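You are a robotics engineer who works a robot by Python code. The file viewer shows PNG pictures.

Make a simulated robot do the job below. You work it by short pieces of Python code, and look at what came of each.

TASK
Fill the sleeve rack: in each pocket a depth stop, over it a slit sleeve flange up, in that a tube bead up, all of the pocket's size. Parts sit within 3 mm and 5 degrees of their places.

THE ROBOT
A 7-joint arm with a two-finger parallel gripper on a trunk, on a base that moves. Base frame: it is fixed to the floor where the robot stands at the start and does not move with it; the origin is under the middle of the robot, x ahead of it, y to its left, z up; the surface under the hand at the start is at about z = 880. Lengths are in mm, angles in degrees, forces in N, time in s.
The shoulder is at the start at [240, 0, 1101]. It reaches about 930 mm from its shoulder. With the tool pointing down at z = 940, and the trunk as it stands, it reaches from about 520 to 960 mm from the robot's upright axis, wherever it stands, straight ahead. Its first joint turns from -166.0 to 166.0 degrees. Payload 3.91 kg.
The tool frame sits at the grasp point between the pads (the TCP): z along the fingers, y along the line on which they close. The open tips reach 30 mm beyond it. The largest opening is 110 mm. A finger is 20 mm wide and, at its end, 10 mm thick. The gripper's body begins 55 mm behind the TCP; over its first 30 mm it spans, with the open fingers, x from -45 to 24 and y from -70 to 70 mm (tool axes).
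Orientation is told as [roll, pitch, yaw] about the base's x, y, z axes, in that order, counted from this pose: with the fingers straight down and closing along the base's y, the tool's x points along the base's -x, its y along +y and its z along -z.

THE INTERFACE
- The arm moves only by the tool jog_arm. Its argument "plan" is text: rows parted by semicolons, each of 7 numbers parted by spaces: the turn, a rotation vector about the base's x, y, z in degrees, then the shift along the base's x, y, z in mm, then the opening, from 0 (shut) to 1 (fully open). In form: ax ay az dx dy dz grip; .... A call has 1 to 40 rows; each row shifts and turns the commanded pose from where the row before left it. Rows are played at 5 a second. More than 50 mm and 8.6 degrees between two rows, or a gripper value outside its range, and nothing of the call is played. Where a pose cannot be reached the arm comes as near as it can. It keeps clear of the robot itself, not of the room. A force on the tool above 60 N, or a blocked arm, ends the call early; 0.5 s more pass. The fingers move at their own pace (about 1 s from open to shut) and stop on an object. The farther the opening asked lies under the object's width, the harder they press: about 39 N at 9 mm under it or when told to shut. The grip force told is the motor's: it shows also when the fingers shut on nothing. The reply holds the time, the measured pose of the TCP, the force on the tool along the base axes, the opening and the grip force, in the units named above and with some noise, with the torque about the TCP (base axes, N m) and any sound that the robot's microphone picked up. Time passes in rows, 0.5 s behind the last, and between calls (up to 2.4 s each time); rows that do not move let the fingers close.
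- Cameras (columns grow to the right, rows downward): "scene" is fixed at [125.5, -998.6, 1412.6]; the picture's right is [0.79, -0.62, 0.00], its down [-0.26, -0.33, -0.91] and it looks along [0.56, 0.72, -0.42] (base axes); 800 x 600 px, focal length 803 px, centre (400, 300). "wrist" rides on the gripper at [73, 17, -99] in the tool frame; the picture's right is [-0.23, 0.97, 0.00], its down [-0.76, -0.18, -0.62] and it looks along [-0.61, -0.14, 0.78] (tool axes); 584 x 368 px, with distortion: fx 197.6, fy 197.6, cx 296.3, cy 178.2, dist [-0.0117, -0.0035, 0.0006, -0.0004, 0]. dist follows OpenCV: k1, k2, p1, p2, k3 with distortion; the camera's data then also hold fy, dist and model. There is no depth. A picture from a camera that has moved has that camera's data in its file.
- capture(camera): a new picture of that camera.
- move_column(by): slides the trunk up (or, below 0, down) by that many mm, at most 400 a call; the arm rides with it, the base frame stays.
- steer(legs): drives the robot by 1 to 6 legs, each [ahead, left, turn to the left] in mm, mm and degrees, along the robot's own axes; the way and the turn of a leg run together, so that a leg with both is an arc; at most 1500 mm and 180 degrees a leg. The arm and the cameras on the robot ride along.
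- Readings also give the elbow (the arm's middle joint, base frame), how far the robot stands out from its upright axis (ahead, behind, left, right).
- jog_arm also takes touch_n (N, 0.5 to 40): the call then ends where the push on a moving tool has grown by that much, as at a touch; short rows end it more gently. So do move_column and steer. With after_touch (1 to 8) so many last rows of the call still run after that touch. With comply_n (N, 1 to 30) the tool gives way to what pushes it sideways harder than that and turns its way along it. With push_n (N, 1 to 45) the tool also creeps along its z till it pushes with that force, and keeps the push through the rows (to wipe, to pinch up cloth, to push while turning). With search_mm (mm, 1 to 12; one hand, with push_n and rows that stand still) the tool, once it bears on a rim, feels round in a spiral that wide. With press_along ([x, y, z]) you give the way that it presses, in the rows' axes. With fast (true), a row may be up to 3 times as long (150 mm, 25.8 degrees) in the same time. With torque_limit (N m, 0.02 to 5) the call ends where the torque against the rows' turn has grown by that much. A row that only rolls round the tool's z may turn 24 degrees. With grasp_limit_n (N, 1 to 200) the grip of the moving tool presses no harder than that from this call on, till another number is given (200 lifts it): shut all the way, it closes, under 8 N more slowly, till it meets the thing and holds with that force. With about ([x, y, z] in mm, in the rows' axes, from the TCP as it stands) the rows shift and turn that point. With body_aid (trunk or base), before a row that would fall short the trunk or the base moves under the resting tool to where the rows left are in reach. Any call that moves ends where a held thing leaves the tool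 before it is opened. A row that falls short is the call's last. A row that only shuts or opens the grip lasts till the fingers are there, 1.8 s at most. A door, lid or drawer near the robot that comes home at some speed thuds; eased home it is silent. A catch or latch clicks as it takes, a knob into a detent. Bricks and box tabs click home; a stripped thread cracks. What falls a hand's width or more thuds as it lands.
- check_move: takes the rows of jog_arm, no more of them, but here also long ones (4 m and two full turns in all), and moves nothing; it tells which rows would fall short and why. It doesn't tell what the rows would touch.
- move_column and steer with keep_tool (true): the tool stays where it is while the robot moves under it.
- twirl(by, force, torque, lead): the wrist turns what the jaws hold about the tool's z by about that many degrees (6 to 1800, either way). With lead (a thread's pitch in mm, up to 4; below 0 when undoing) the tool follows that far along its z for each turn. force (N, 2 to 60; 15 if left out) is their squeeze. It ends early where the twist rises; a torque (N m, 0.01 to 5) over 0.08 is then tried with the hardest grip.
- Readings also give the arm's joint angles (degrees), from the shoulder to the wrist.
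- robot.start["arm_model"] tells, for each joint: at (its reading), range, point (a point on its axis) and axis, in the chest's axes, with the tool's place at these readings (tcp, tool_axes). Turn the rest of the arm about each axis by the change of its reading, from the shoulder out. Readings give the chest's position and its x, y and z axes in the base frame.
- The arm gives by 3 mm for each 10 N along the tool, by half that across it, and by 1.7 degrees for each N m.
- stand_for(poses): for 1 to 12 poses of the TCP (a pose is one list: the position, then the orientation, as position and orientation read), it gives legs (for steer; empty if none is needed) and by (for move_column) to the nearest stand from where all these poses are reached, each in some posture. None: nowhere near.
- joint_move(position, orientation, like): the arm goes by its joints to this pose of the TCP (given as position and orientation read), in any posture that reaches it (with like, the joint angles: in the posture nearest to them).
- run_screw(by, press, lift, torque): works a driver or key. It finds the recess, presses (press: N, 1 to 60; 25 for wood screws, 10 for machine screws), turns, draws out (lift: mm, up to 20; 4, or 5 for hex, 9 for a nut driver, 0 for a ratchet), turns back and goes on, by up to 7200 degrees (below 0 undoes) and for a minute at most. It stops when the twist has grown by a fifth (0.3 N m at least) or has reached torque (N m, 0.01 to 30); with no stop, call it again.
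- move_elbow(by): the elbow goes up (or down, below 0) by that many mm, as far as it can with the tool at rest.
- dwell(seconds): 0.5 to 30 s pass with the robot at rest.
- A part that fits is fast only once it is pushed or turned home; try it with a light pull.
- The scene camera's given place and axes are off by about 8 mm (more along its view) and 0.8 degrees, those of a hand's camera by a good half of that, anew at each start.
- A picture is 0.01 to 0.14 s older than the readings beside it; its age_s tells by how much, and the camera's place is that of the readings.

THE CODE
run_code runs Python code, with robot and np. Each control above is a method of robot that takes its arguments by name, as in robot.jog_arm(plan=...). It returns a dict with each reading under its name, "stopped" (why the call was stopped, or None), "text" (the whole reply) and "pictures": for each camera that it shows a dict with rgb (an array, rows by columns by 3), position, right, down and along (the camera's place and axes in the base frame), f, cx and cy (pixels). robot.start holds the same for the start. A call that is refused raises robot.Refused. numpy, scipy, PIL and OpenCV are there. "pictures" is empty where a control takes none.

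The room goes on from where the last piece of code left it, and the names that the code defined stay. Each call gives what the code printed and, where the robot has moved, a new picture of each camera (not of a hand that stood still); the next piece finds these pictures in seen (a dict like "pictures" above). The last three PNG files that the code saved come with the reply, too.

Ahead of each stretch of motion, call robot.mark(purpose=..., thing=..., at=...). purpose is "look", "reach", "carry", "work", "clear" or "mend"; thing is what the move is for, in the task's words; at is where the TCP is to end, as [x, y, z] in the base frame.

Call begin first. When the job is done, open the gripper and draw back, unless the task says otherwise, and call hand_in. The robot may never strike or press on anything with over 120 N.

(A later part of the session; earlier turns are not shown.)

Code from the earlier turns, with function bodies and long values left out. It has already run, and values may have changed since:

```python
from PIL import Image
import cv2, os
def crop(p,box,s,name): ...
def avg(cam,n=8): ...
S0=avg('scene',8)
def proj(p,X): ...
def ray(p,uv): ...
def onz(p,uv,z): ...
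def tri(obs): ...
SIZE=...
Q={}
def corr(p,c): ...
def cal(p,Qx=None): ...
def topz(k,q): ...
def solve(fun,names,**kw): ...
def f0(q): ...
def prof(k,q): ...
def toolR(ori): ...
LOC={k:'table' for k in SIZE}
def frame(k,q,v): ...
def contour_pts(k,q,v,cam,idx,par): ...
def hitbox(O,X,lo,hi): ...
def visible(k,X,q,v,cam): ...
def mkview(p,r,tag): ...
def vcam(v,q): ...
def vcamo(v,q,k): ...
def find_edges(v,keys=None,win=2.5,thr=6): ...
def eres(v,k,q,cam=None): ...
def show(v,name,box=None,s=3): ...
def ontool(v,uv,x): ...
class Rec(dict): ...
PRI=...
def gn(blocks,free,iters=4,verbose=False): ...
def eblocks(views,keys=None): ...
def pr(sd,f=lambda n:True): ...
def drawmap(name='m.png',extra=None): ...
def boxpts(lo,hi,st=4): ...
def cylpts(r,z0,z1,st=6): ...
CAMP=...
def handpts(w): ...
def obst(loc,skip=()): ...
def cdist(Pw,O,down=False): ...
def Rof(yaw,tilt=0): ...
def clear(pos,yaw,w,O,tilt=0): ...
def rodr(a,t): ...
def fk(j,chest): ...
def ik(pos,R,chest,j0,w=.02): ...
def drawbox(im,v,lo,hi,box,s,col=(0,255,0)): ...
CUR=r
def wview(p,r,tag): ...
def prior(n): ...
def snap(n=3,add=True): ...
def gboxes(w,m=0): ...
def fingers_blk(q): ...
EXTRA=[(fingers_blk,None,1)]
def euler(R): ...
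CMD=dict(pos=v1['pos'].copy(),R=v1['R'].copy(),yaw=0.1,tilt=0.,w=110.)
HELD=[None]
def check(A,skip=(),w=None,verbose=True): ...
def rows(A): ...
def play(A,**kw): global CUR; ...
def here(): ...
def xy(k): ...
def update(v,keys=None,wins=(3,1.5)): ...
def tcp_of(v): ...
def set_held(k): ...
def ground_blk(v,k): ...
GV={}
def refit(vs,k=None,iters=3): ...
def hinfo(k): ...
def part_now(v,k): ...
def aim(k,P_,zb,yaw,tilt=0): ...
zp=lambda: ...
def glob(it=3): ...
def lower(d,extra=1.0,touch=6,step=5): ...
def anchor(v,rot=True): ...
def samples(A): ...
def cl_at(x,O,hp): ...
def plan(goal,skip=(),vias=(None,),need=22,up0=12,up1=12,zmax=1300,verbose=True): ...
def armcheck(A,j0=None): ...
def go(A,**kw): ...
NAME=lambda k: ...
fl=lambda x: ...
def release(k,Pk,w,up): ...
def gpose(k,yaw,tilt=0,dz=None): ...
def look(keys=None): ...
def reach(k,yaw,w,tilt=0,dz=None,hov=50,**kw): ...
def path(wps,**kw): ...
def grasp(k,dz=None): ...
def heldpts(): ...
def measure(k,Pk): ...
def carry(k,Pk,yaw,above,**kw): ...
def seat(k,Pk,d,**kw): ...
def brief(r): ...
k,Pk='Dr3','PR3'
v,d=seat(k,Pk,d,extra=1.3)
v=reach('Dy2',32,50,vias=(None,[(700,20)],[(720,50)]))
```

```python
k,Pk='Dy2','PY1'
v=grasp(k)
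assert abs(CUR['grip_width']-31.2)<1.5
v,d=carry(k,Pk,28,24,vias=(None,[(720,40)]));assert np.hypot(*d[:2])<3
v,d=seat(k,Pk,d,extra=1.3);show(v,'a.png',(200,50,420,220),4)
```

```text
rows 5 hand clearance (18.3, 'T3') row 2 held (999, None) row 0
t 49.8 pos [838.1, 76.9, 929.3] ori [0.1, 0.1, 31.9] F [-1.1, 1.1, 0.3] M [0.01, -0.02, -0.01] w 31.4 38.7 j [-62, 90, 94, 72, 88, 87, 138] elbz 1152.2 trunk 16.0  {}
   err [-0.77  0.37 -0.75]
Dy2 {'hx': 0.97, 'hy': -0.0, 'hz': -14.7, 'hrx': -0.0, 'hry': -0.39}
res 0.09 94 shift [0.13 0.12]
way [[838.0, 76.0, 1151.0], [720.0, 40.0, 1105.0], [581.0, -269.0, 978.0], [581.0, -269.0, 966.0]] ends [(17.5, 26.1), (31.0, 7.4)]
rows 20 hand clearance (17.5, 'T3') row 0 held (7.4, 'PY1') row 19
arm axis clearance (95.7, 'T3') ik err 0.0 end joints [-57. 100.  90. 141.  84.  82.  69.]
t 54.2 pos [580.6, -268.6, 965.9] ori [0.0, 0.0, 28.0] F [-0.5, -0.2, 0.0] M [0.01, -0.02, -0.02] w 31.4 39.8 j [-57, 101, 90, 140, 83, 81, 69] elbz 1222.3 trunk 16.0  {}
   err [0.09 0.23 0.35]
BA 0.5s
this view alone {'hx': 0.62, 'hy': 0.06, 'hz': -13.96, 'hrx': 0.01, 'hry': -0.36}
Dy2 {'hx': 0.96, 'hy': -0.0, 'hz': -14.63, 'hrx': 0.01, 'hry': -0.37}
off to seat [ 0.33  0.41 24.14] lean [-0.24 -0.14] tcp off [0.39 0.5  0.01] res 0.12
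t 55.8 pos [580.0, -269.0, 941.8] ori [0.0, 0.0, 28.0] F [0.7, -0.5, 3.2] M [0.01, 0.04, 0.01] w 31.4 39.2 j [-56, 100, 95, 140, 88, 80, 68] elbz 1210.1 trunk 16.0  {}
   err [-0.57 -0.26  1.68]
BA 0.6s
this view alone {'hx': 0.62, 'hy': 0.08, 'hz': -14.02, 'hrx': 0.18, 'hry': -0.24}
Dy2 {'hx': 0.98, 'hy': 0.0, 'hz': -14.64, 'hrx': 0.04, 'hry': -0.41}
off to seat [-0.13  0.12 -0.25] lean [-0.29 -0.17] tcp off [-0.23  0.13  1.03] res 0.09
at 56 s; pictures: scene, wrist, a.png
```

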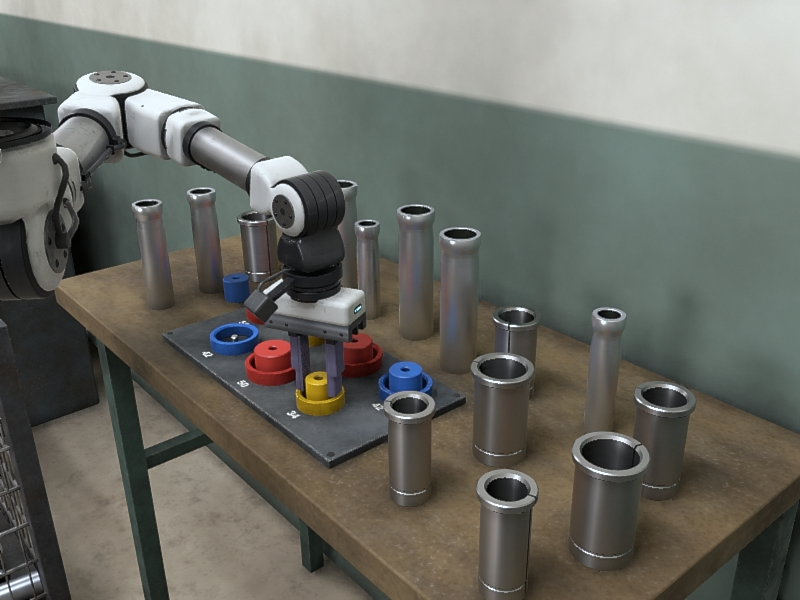

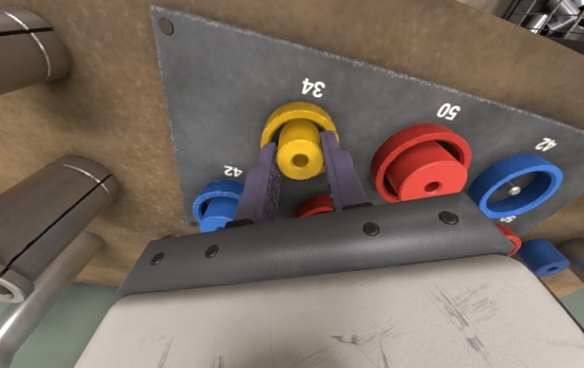

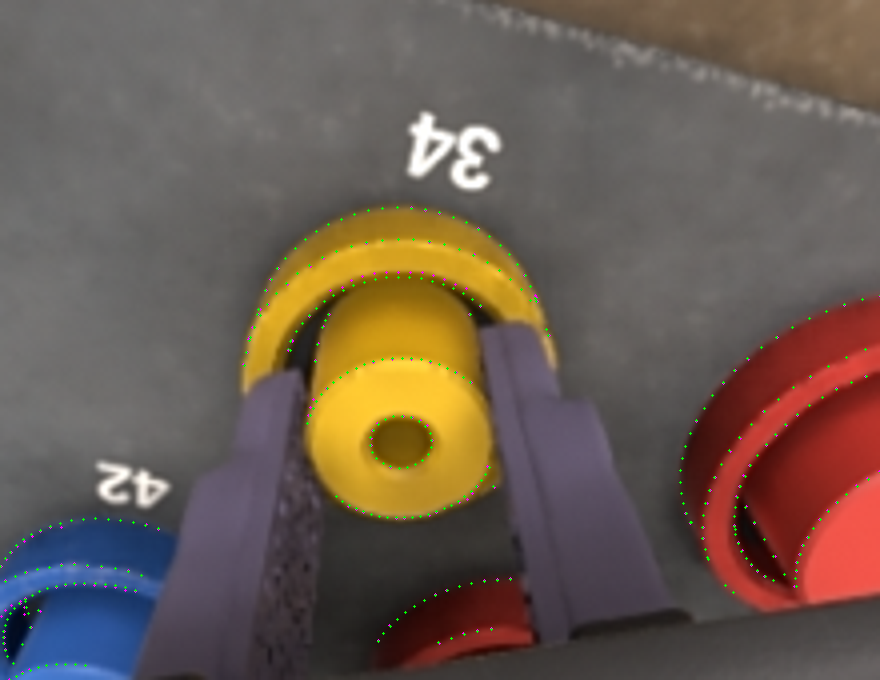

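```python
vs3=mkview(avg('scene',3),CUR,'vs3');vs3['pos'],vs3['R']=tcp_of(v)[:2]
release(k,Pk,50,30)
v=reach('Dy1',25,50,vias=(None,[(715,30)]));show(v,'a.png',(0,0,584,300),2.4)
```

```text
t 57.7 pos [580.7, -268.4, 970.8] ori [0.0, 0.0, 28.0] F [0.3, 0.8, 0.3] M [-0.01, 0.01, 0.02] w 50.4 0.0 j [-57, 102, 90, 140, 82, 81, 70] elbz 1224.5 trunk 16.0  {}
   err [ 0.35  0.21 -0.35]
way [[580.0, -269.0, 983.0], [715.0, 30.0, 1037.0], [825.0, 181.0, 1067.0], [825.0, 181.0, 980.0]] ends [(20.1, 999), (29.8, 999)]
rows 17 hand clearance (18.5, 'Dy2') row 0 held (999, None) row 0
arm axis clearance (131.2, 'T1') ik err 0.0 end joints [-64.  94.  91.  58.  86.  91. 161.]
t 61.5 pos [824.0, 180.6, 977.1] ori [0.2, 0.0, 25.2] F [-0.4, 0.3, 0.1] M [0.0, -0.01, 0.03] w 50.4 0.0 j [-64, 94, 92, 58, 86, 91, 160] elbz 1176.3 trunk 16.0  {}
   err [-0.69 -0.61 -2.85]
BA 1.0s
BA 0.5s
part moved in fit by [-0.08 -0.12] tcp off [-0.4  -0.5  -2.01] res 0.09 62
grasp clearance (14.6, 'S1')
at 62 s; pictures: scene, wrist, a.png
```

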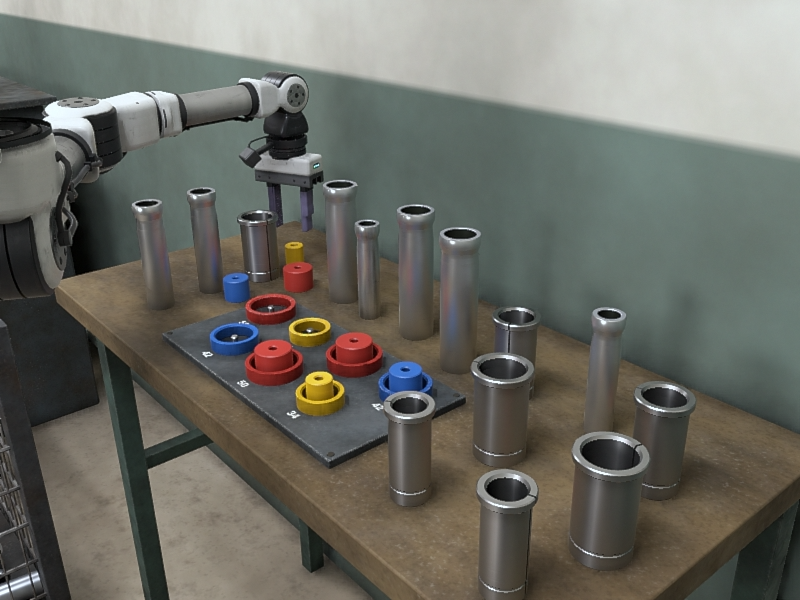

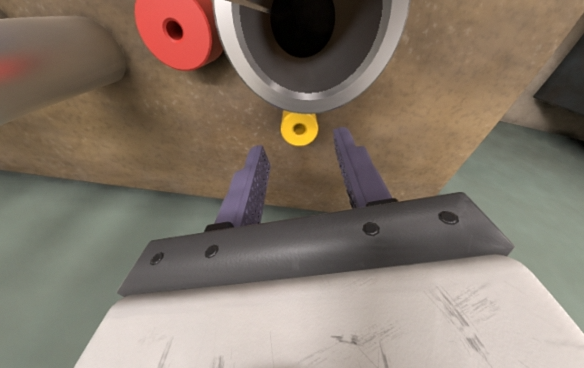

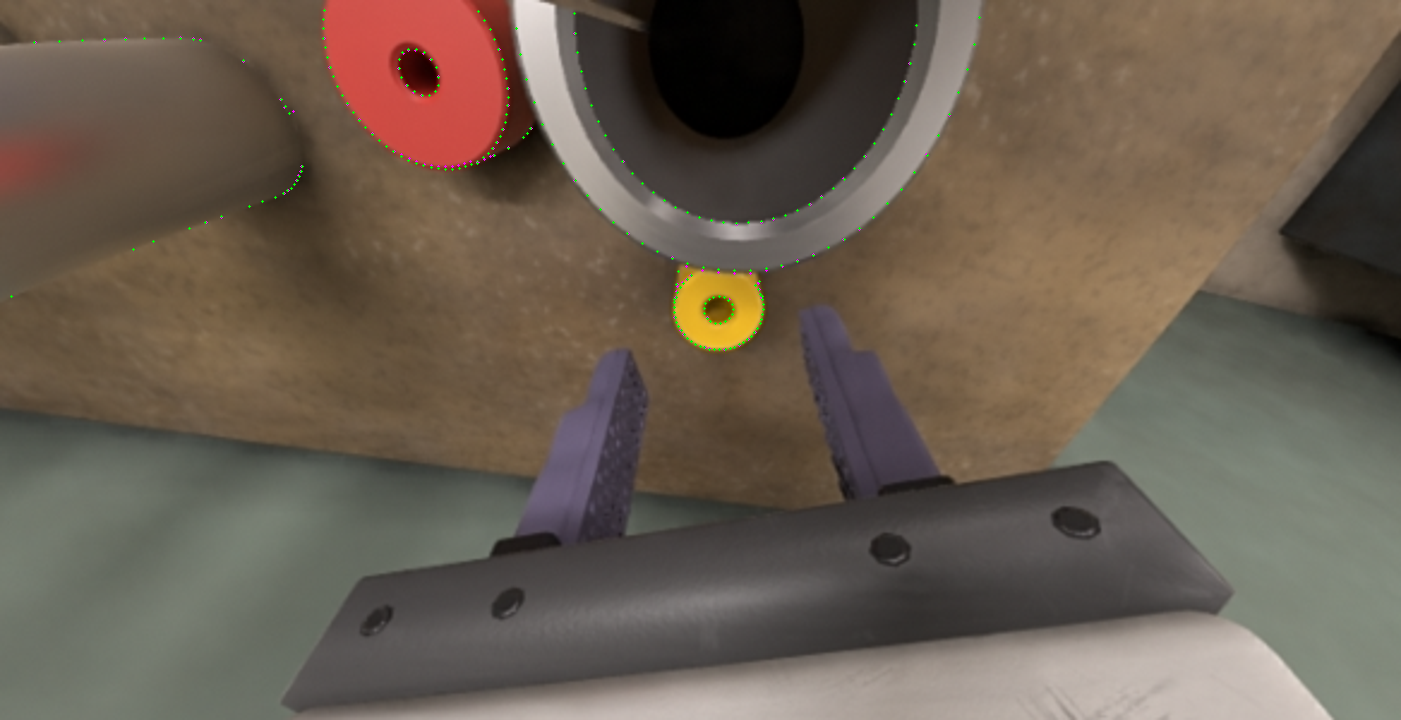

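```python
def grasp(k,dz=None):
    c=here();g=gpose(k,c[3],c[4],dz)
    A=path([(g[0],g[1],(g[2]+c[2])/2+8,*c[3:],12),(*g,*c[3:])],vmax=24,acc=11,vend=5)
    if check(A,[k])<4: raise RuntimeError('tight')
    b=A[-1].copy();b[5]=0
    r=play(np.vstack([A,b]))
    if r['stopped']: raise RuntimeError(r['stopped'])
    HELD[0]=k;LOC[k]='held';Rn=CMD['R']@np.diag([-1.,1,-1]);t=Rn.T@(np.r_[xy(k),Q['zt']+prof(k,Q)[0]]-CMD['pos'])
    Q.update({k+'hx':t[0],k+'hy':0.,k+'hz':t[2],k+'hrx':0.,k+'hry':-c[4]});PRI[k+'hry']=(-c[4],.5)
    v=snap();update(v);GV[k]=v;EXTRA.append(ground_blk(v,k));refit([v],k);hinfo(k);anchor(v,False)
    if k in v['E']: print('res',np.median(abs(eres(v,k,Q))).round(2),len(v['E'][k]['idx']),'shift',part_now(v,k)[0][:2]-xy(k))
    return v
k,Pk='Dy1','PY2'
v=grasp(k)
assert abs(CUR['grip_width']-31.2)<1.5 and abs(Q[k+'hx'])<3 and np.linalg.norm(CMD['pos']-CUR['position'])<3.5
v,d=carry(k,Pk,55,24,vias=(None,[(760,70)]));assert np.hypot(*d[:2])<3
v,d=seat(k,Pk,d,extra=1.3);show(v,'a.png',(200,50,420,220),4)
box=(230,230,400,410);im=np.array(Image.fromarray(vs3['p']['rgb']).crop(box).resize((170*6,180*6),Image.BICUBIC))
drawbox(im,vs3,(-25,-56,-105),(25,56,-55),box,6);drawbox(im,vs3,(-45,-35,-100),(-24,35,-58),box,6,(255,255,0))
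for u in (proj(cal(S0),vs3['pos']+CAMP@vs3['R'].T)-box[:2])*6: cv2.circle(im,(int(u[0]),int(u[1])),1,(255,0,0),-1)
Image.fromarray(im).save('b.png')
```

```text
rows 4 hand clearance (14.6, 'S1') row 3 held (999, None) row 0
t 63.6 pos [826.1, 180.8, 930.3] ori [0.1, -0.1, 24.8] F [0.4, 0.2, -0.4] M [0.05, 0.0, -0.01] w 31.3 39.2 j [-64, 90, 94, 58, 88, 87, 161] elbz 1152.8 trunk 16.0  {}
   err [ 1.49 -0.29  0.36]
Dy1 {'hx': -0.0, 'hy': 0.0, 'hz': -15.66, 'hrx': 0.0, 'hry': 0.0}
way [[825.0, 180.0, 1107.0], [760.0, 70.0, 1109.0], [670.0, -109.0, 1113.0], [670.0, -109.0, 966.0]] ends [(14.4, 25.6), (31.9, 7.5)]
rows 19 hand clearance (14.4, 'S1') row 0 held (7.5, 'PY2') row 18
arm axis clearance (103.8, 'T2') ik err 0.0 end joints [-75. 103.  94. 124.  81.  79.  77.]
t 67.9 pos [672.5, -107.8, 966.4] ori [-0.1, 0.0, 54.8] F [-0.3, -0.1, -0.4] M [0.01, 0.01, 0.01] w 31.3 39.2 j [-75, 102, 93, 124, 82, 81, 77] elbz 1224.6 trunk 16.0  {}
   err [2.49 0.86 0.02]
BA 0.5s
this view alone {'hx': 0.25, 'hy': 0.05, 'hz': -15.18, 'hrx': -0.08, 'hry': -0.27}
Dy1 {'hx': 0.49, 'hy': -0.0, 'hz': -15.63, 'hrx': -0.05, 'hry': -0.18}
off to seat [ 2.25  1.63 23.04] lean [-0.14 -0.05] tcp off [ 1.91  1.21 -0.99] res 0.09
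t 69.5 pos [668.9, -109.9, 942.1] ori [-0.1, 0.0, 54.8] F [0.9, 0.3, -0.4] M [-0.02, -0.06, -0.01] w 31.3 39.3 j [-74, 100, 96, 124, 85, 79, 76] elbz 1214.3 trunk 16.0  {}
   err [-0.77 -0.82  1.04]
BA 0.6s
this view alone {'hx': 0.1, 'hy': 0.11, 'hz': -14.98, 'hrx': 0.05, 'hry': -0.2}
Dy1 {'hx': 0.47, 'hy': 0.01, 'hz': -15.57, 'hrx': 0.0, 'hry': -0.28}
off to seat [-0.34 -0.16  0.26] lean [-0.19 -0.19] tcp off [-0.37 -0.26  1.49] res 0.1
at 70 s; pictures: scene, wrist, a.png, b.png
```

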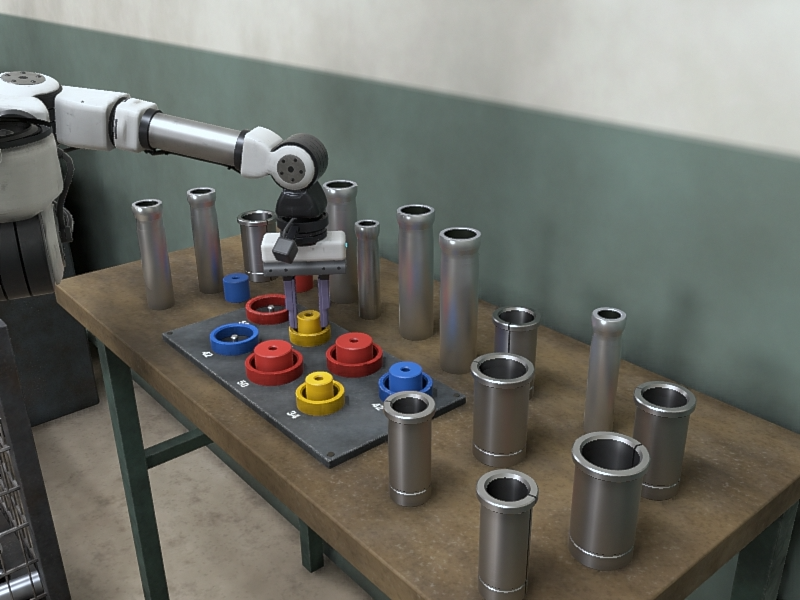

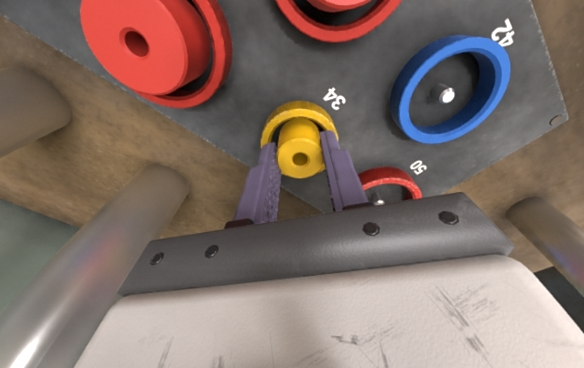

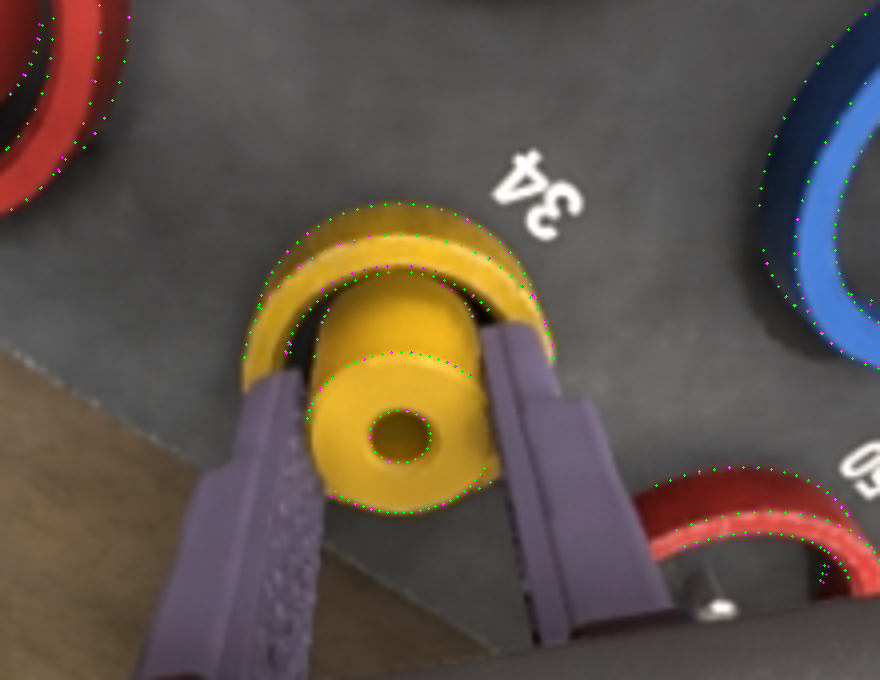

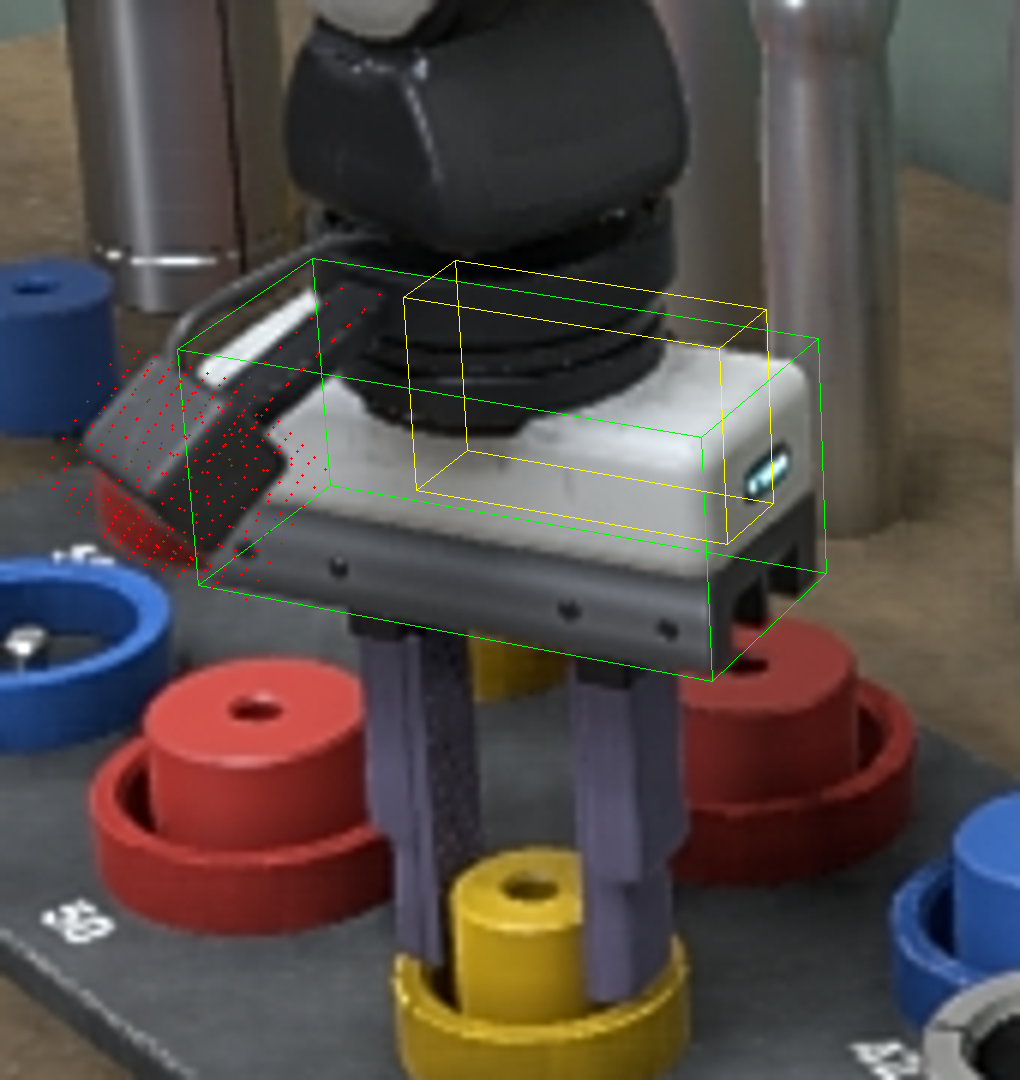

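```python
g=gpose('Db1',95,-17,1.8);print(g,clear(g,95,58,obst(LOC,['Db1']),-17),'lowest finger corner',(g+handpts(42)@Rof(95,-17).T)[:,2].min()-Q['zt'])
release(k,Pk,58,30)
v=reach('Db1',95,58,tilt=-17,dz=1.8,hov=45);show(v,'a.png',(0,0,584,300),2.4)
```

```text
[671.59 104.52 930.68] (19.4, 'T2') lowest finger corner 19.682149661031303
t 71.2 pos [668.8, -110.2, 973.2] ori [-0.2, 0.0, 54.8] F [0.1, 0.1, 0.3] M [0.01, -0.01, -0.01] w 58.0 0.0 j [-75, 102, 92, 124, 81, 81, 77] elbz 1225.9 trunk 16.0  {}
   err [-0.5  -0.86  0.65]
way [[669.0, -109.0, 985.0], [672.0, 105.0, 988.0], [672.0, 105.0, 976.0]] ends [(23.2, 999), (19.6, 999)]
rows 9 hand clearance (19.4, 'T2') row 8 held (999, None) row 0
arm axis clearance (161.5, 'T2') ik err 0.0 end joints [-86. 108. 100. 111.  92.  83.  60.]
t 73.5 pos [672.2, 103.8, 974.3] ori [0.1, -17.0, 94.8] F [0.3, 0.5, 0.6] M [0.01, 0.01, 0.02] w 58.0 0.1 j [-86, 108, 100, 111, 92, 83, 60] elbz 1258.7 trunk 16.0  {}
   err [ 0.61 -0.72 -1.38]
BA 1.1s
BA 0.6s
part moved in fit by [-0.12 -0.02] tcp off [ 0.01 -0.63 -1.16] res 0.2 123
grasp clearance (19.4, 'T2')
at 73 s; pictures: scene, wrist, a.png
```

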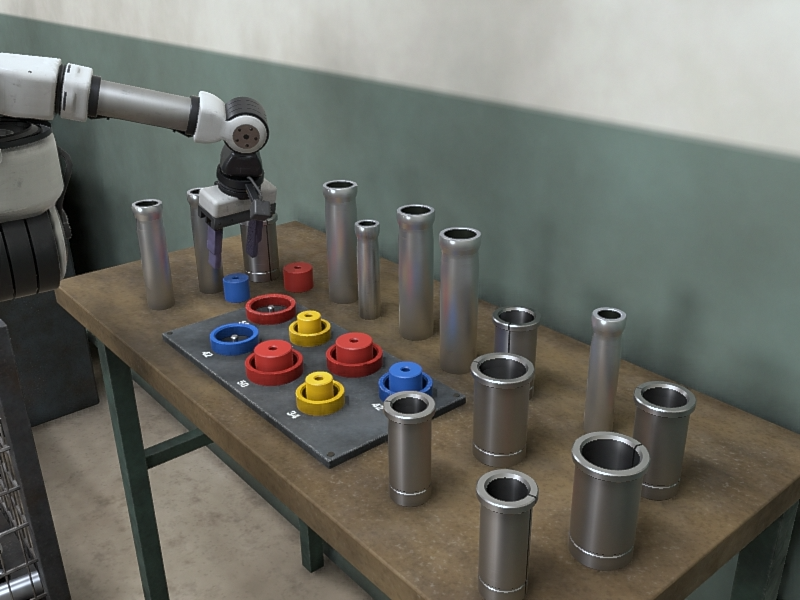

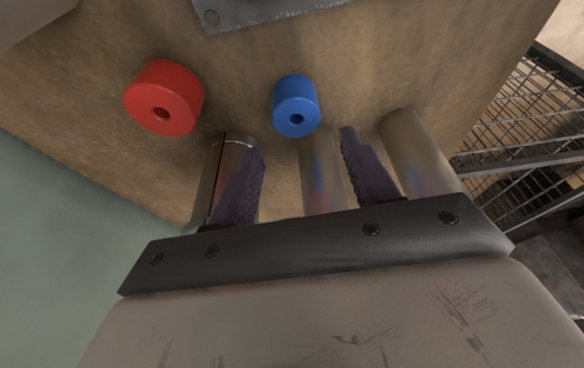

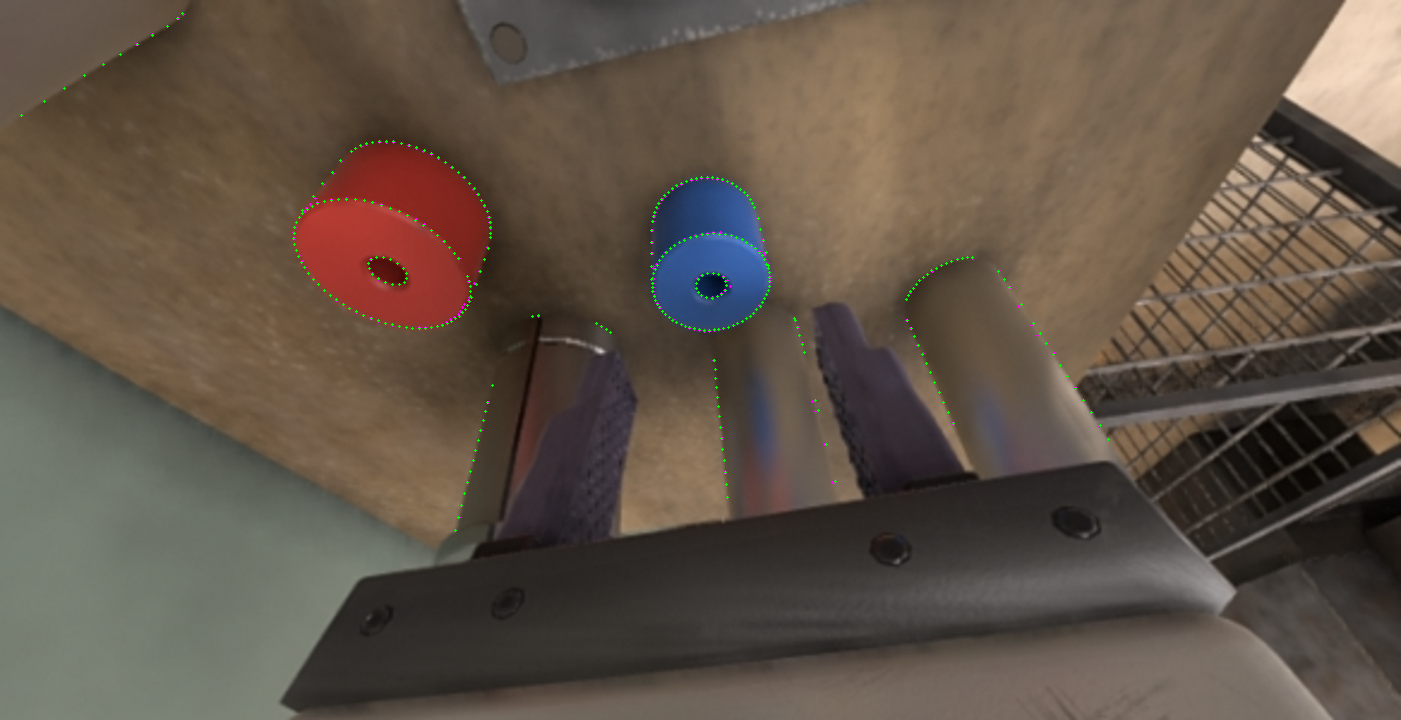

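```python
k,Pk='Db1','PB1'
v=grasp(k,1.8)
assert abs(CUR['grip_width']-39.2)<1.5
v,d=carry(k,Pk,90,24);show(v,'a.png',(200,50,420,220),4)
```

```text
rows 4 hand clearance (19.4, 'T2') row 1 held (999, None) row 0
t 75.6 pos [671.6, 106.4, 931.1] ori [0.0, -16.9, 95.1] F [0.6, 0.1, 0.2] M [0.01, -0.02, 0.02] w 39.2 38.7 j [-84, 105, 104, 111, 96, 80, 58] elbz 1237.6 trunk 16.0  {}
   err [0.12 1.89 0.14]
Db1 {'hx': 1.74, 'hy': -0.0, 'hz': -17.59, 'hrx': -0.03, 'hry': 16.8}
res 0.15 100 shift [0.2  0.35]
way [[672.0, 105.0, 988.0], [577.0, -65.0, 979.0], [577.0, -65.0, 967.0]] ends [(19.4, 18.5), (30.8, 7.5)]
rows 9 hand clearance (19.4, 'T2') row 0 held (7.5, 'PB1') row 8
arm axis clearance (137.7, 'T2') ik err 0.0 end joints [-83. 111.  96. 141.  90.  84.  33.]
t 77.8 pos [576.6, -64.8, 967.1] ori [0.0, -16.7, 89.9] F [0.3, 0.6, -0.3] M [0.02, 0.01, 0.04] w 39.2 38.8 j [-84, 108, 94, 141, 91, 88, 34] elbz 1258.5 trunk 16.0  {}
   err [-0.25  0.41 -0.18]
BA 0.6s
this view alone {'hx': 1.43, 'hy': 0.04, 'hz': -17.13, 'hrx': -0.01, 'hry': 16.78}
Db1 {'hx': 1.68, 'hy': 0.02, 'hz': -17.12, 'hrx': -0.01, 'hry': 16.77}
off to seat [-0.84  0.6  25.16] lean [-0.01  0.06] tcp off [-0.76  1.1   1.1 ] res 0.15
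at 78 s; pictures: scene, wrist, a.png
```

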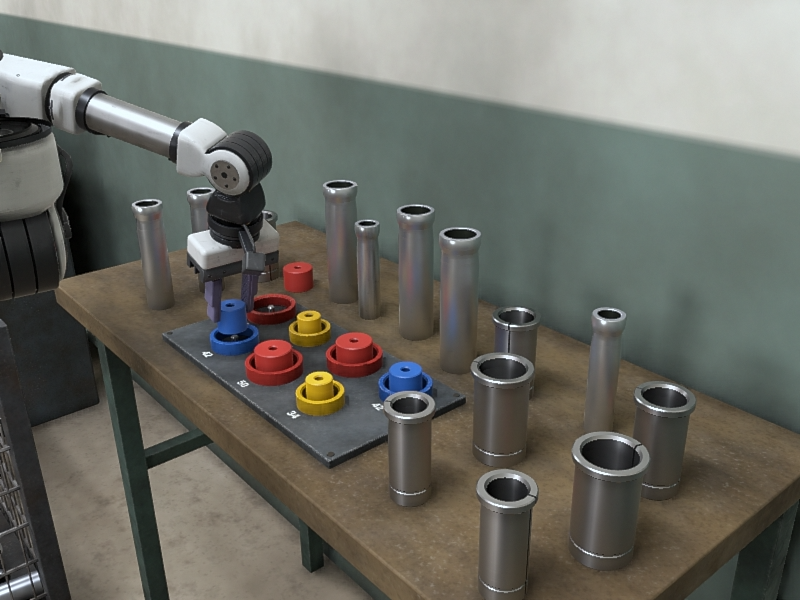

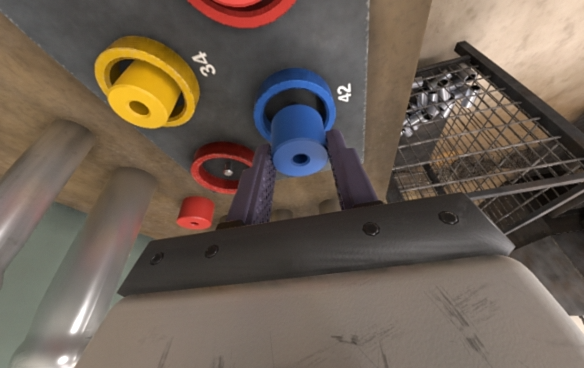

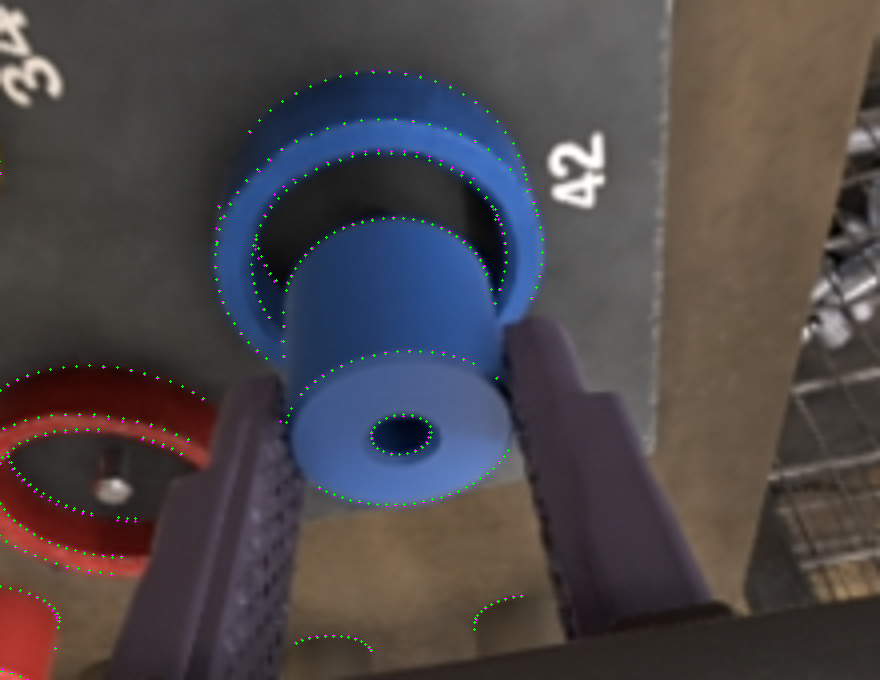

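```python
v,d=seat(k,Pk,d,extra=1.3)
def yaws(k,w,dz,skip=(),rng=range(0,150,10)):
    O=obst(LOC,[k,*skip]);print(k,' '.join(f"{y}:{clear(gpose(k,y,0,dz),y,w,O)[0]:.0f}" for y in rng))
yaws('S1',84,8);yaws('Dr1',66,0,['S1'])
for s in('S2','S3','S4','S5','S6','S7'): yaws(s,SIZE[s]+34,8,rng=range(-40,120,10))
```

```text
t 79.4 pos [577.4, -65.1, 944.2] ori [-0.1, -17.0, 90.0] F [-0.1, -0.1, 3.9] M [0.04, 0.08, 0.05] w 39.2 39.5 j [-83, 106, 99, 141, 96, 86, 32] elbz 1250.5 trunk 16.0  {}
   err [ 0.47 -0.38  2.29]
BA 0.8s
this view alone {'hx': 1.59, 'hy': 0.01, 'hz': -17.0, 'hrx': -0.04, 'hry': 16.71}
Db1 {'hx': 1.66, 'hy': 0.01, 'hz': -17.09, 'hrx': -0.02, 'hry': 16.67}
off to seat [ 0.15 -0.29 -0.29] lean [-0.11 -0.23] tcp off [ 0.07 -0.53  1.03] res 0.14
S1 0:38 10:38 20:38 30:32 40:23 50:15 60:11 70:12 80:12 90:13 100:12 110:11 120:12 130:18 140:16
Dr1 0:5 10:8 20:10 30:9 40:5 50:5 60:10 70:19 80:22 90:10 100:-5 110:-20 120:-26 130:-26 140:-16
S2 -40:18 -30:13 -20:11 -10:14 0:16 10:16 20:12 30:11 40:15 50:16 60:16 70:20 80:25 90:27 100:26 110:23
S3 -40:46 -30:49 -20:54 -10:61 0:65 10:61 20:60 30:59 40:55 50:53 60:46 70:43 80:42 90:42 100:42 110:44
S4 -40:60 -30:68 -20:76 -10:80 0:80 10:78 20:72 30:63 40:56 50:49 60:45 70:42 80:42 90:42 100:42 110:43
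S5 -40:54 -30:61 -20:67 -10:70 0:64 10:58 20:50 30:42 40:35 50:30 60:27 70:27 80:28 90:27 100:28 110:32
S6 -40:48 -30:56 -20:65 -10:74 0:73 10:66 20:57 30:48 40:39 50:32 60:28 70:27 80:28 90:27 100:30 110:35
S7 -40:40 -30:40 -20:41 -10:40 0:41 10:41 20:45 30:46 40:47 50:51 60:49 70:43 80:38 90:36 100:37 110:36
at 79 s; pictures: scene, wrist
```

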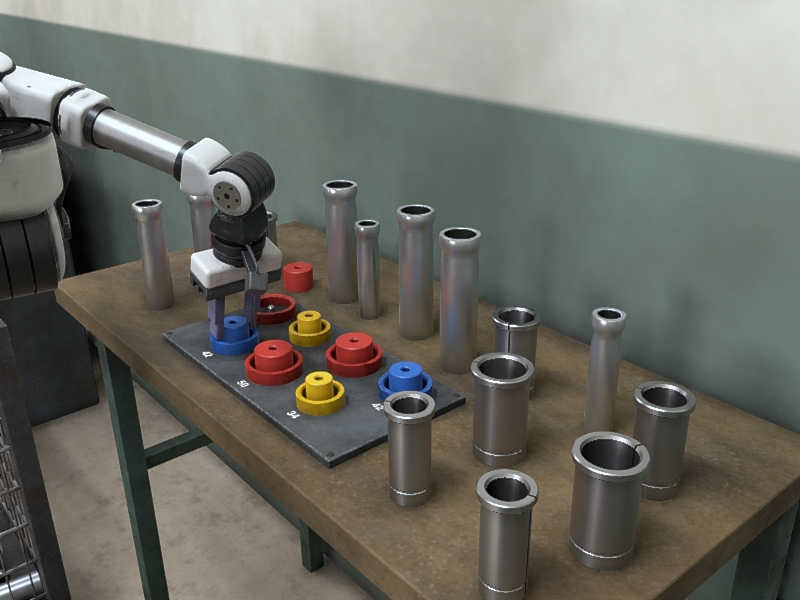

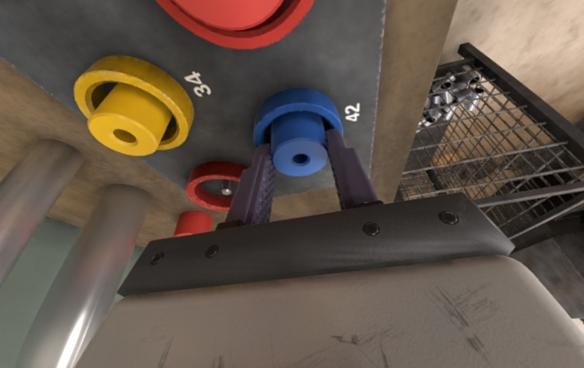

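```python
release(k,Pk,58,30)
v=reach('S1',38,86,dz=8,hov=42,vias=(None,[(730,60)]));show(v,'a.png',(100,0,500,260),3.2)
```

```text
t 81.4 pos [577.5, -63.8, 972.3] ori [-0.2, -16.9, 90.0] F [0.1, -0.4, -0.3] M [0.02, -0.01, -0.03] w 57.7 0.2 j [-84, 108, 93, 141, 91, 88, 34] elbz 1264.9 trunk 15.0  {}
   err [ 0.5   1.45 -0.64]
way [[577.0, -65.0, 985.0], [730.0, 60.0, 1057.0], [750.0, 168.0, 1097.0], [750.0, 168.0, 1040.0]] ends [(20.2, 999), (25.8, 999)]
rows 12 hand clearance (18.6, 'Db1') row 0 held (999, None) row 0
arm axis clearance (175.6, 'T1') ik err 0.0 end joints [-78.  99.  87.  79.  82.  95. 140.]
t 84.2 pos [749.7, 169.0, 1038.2] ori [-0.3, -0.1, 38.0] F [-0.1, 0.6, 0.2] M [0.01, -0.03, 0.0] w 85.6 0.0 j [-78, 100, 88, 78, 81, 94, 141] elbz 1213.9 trunk 15.0  {}
   err [-0.42  0.6  -1.79]
BA 1.3s
BA 0.7s
part moved in fit by [-0.09 -0.06] tcp off [-0.43  1.12 -1.26] res 0.19 133
grasp clearance (24.5, 'T2')
at 84 s; pictures: scene, wrist, a.png
```

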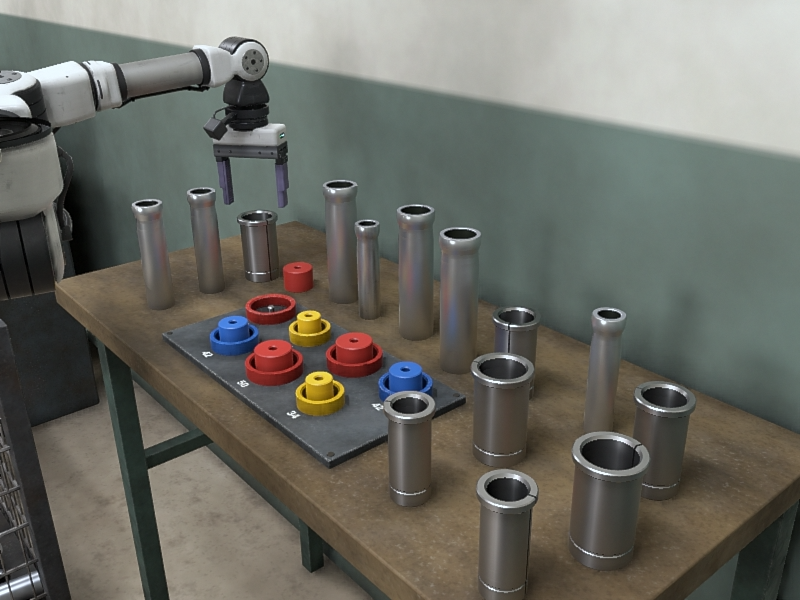

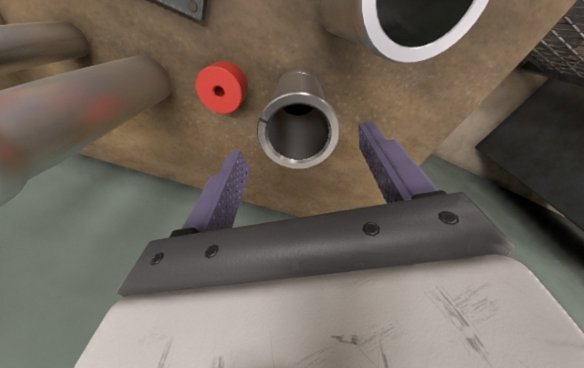

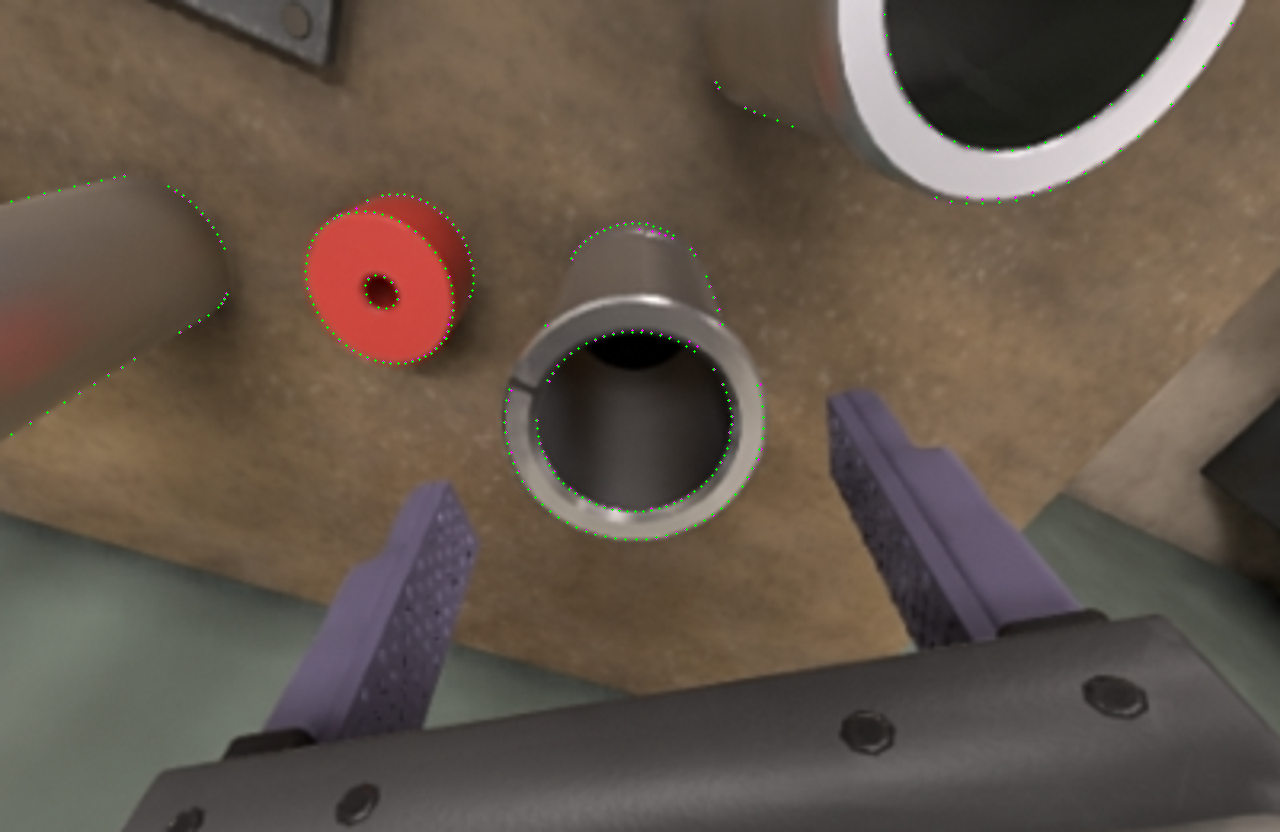

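```python
k,Pk='S1','PR1'
v=grasp(k,8);show(v,'b.png',(200,50,420,220),4)
assert abs(CUR['grip_width']-64.8)<2
v,d=carry(k,Pk,55,43,vias=(None,[(715,50)]));show(v,'a.png',(200,20,420,220),5)
```

```text
rows 4 hand clearance (24.5, 'T2') row 3 held (999, None) row 0
t 86.5 pos [750.2, 167.2, 997.6] ori [0.2, 0.0, 38.1] F [0.1, 1.0, 0.1] M [-0.07, -0.19, -0.03] w 67.4 39.3 j [-78, 97, 91, 80, 83, 91, 140] elbz 1197.0 trunk 15.0  {}
   err [ 0.17 -1.14 -0.35]
S1 {'hx': 0.41, 'hy': -0.02, 'hz': -8.18, 'hrx': -0.08, 'hry': -0.1}
res 0.16 130 shift [-0.26  0.34]
Traceback (most recent call last):
  File "code30", line 4, in <module>
    assert abs(CUR['grip_width']-64.8)<2
           ^^^^^^^^^^^^^^^^^^^^^^^^^^^^^
AssertionError
at 87 s; pictures: scene, wrist, b.png
```

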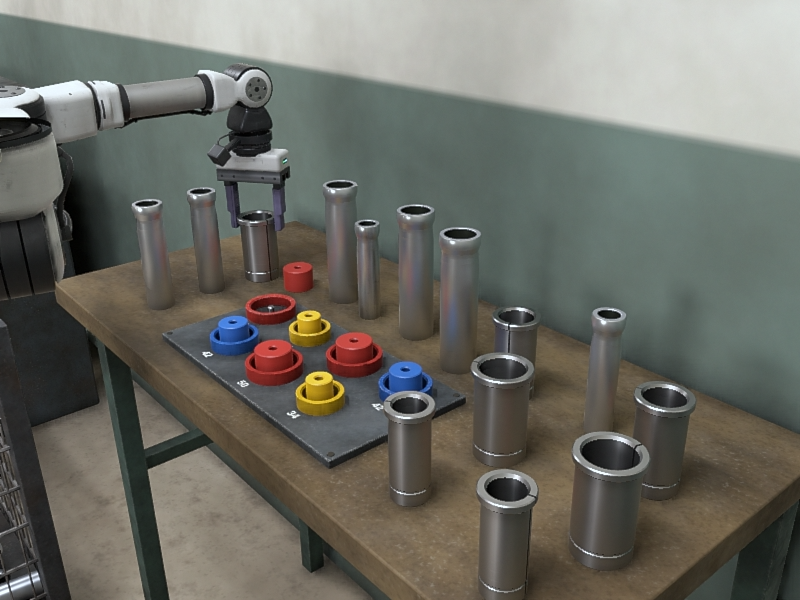

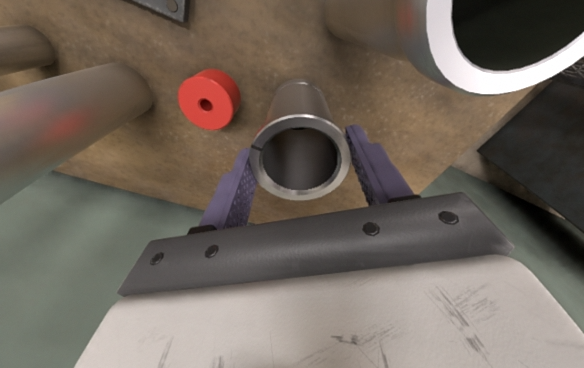

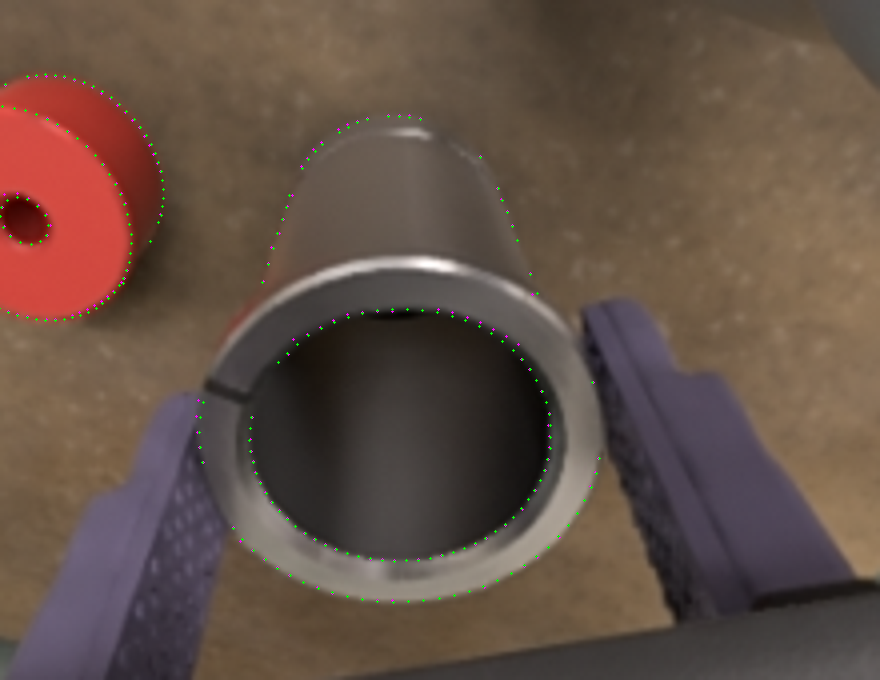

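```python
v,d=carry(k,Pk,55,43,vias=(None,[(715,50)]));show(v,'a.png',(200,20,420,220),5)
```

```text
way [[749.0, 168.0, 1070.0], [715.0, 50.0, 1069.0], [579.0, -164.0, 1066.0], [579.0, -164.0, 1054.0]] ends [(24.5, 32.1), (101.4, 9.4)]
rows 14 hand clearance (24.9, 'T2') row 0 held (9.4, 'Dr2') row 13
arm axis clearance (157.8, 'T1') ik err 0.0 end joints [-81. 111.  76. 139.  66.  82.  66.]
t 89.7 pos [577.9, -163.8, 1054.0] ori [0.0, 0.0, 54.8] F [-0.3, -0.2, -7.3] M [-0.01, -0.01, -0.02] w 67.4 38.5 j [-80, 106, 75, 139, 68, 87, 64] elbz 1262.8 trunk 15.0  {}
   err [-0.82 -0.18  0.25]
BA 0.9s
this view alone {'hx': 0.15, 'hy': 0.03, 'hz': -7.62, 'hrx': -0.14, 'hry': 0.19}
S1 {'hx': 0.38, 'hy': 0.01, 'hz': -8.02, 'hrx': -0.15, 'hry': 0.19}
off to seat [-1.19 -1.3  43.35] lean [0.01 0.23] tcp off [-0.9  -0.8   0.23] res 0.21
at 90 s; pictures: scene, wrist, a.png
```

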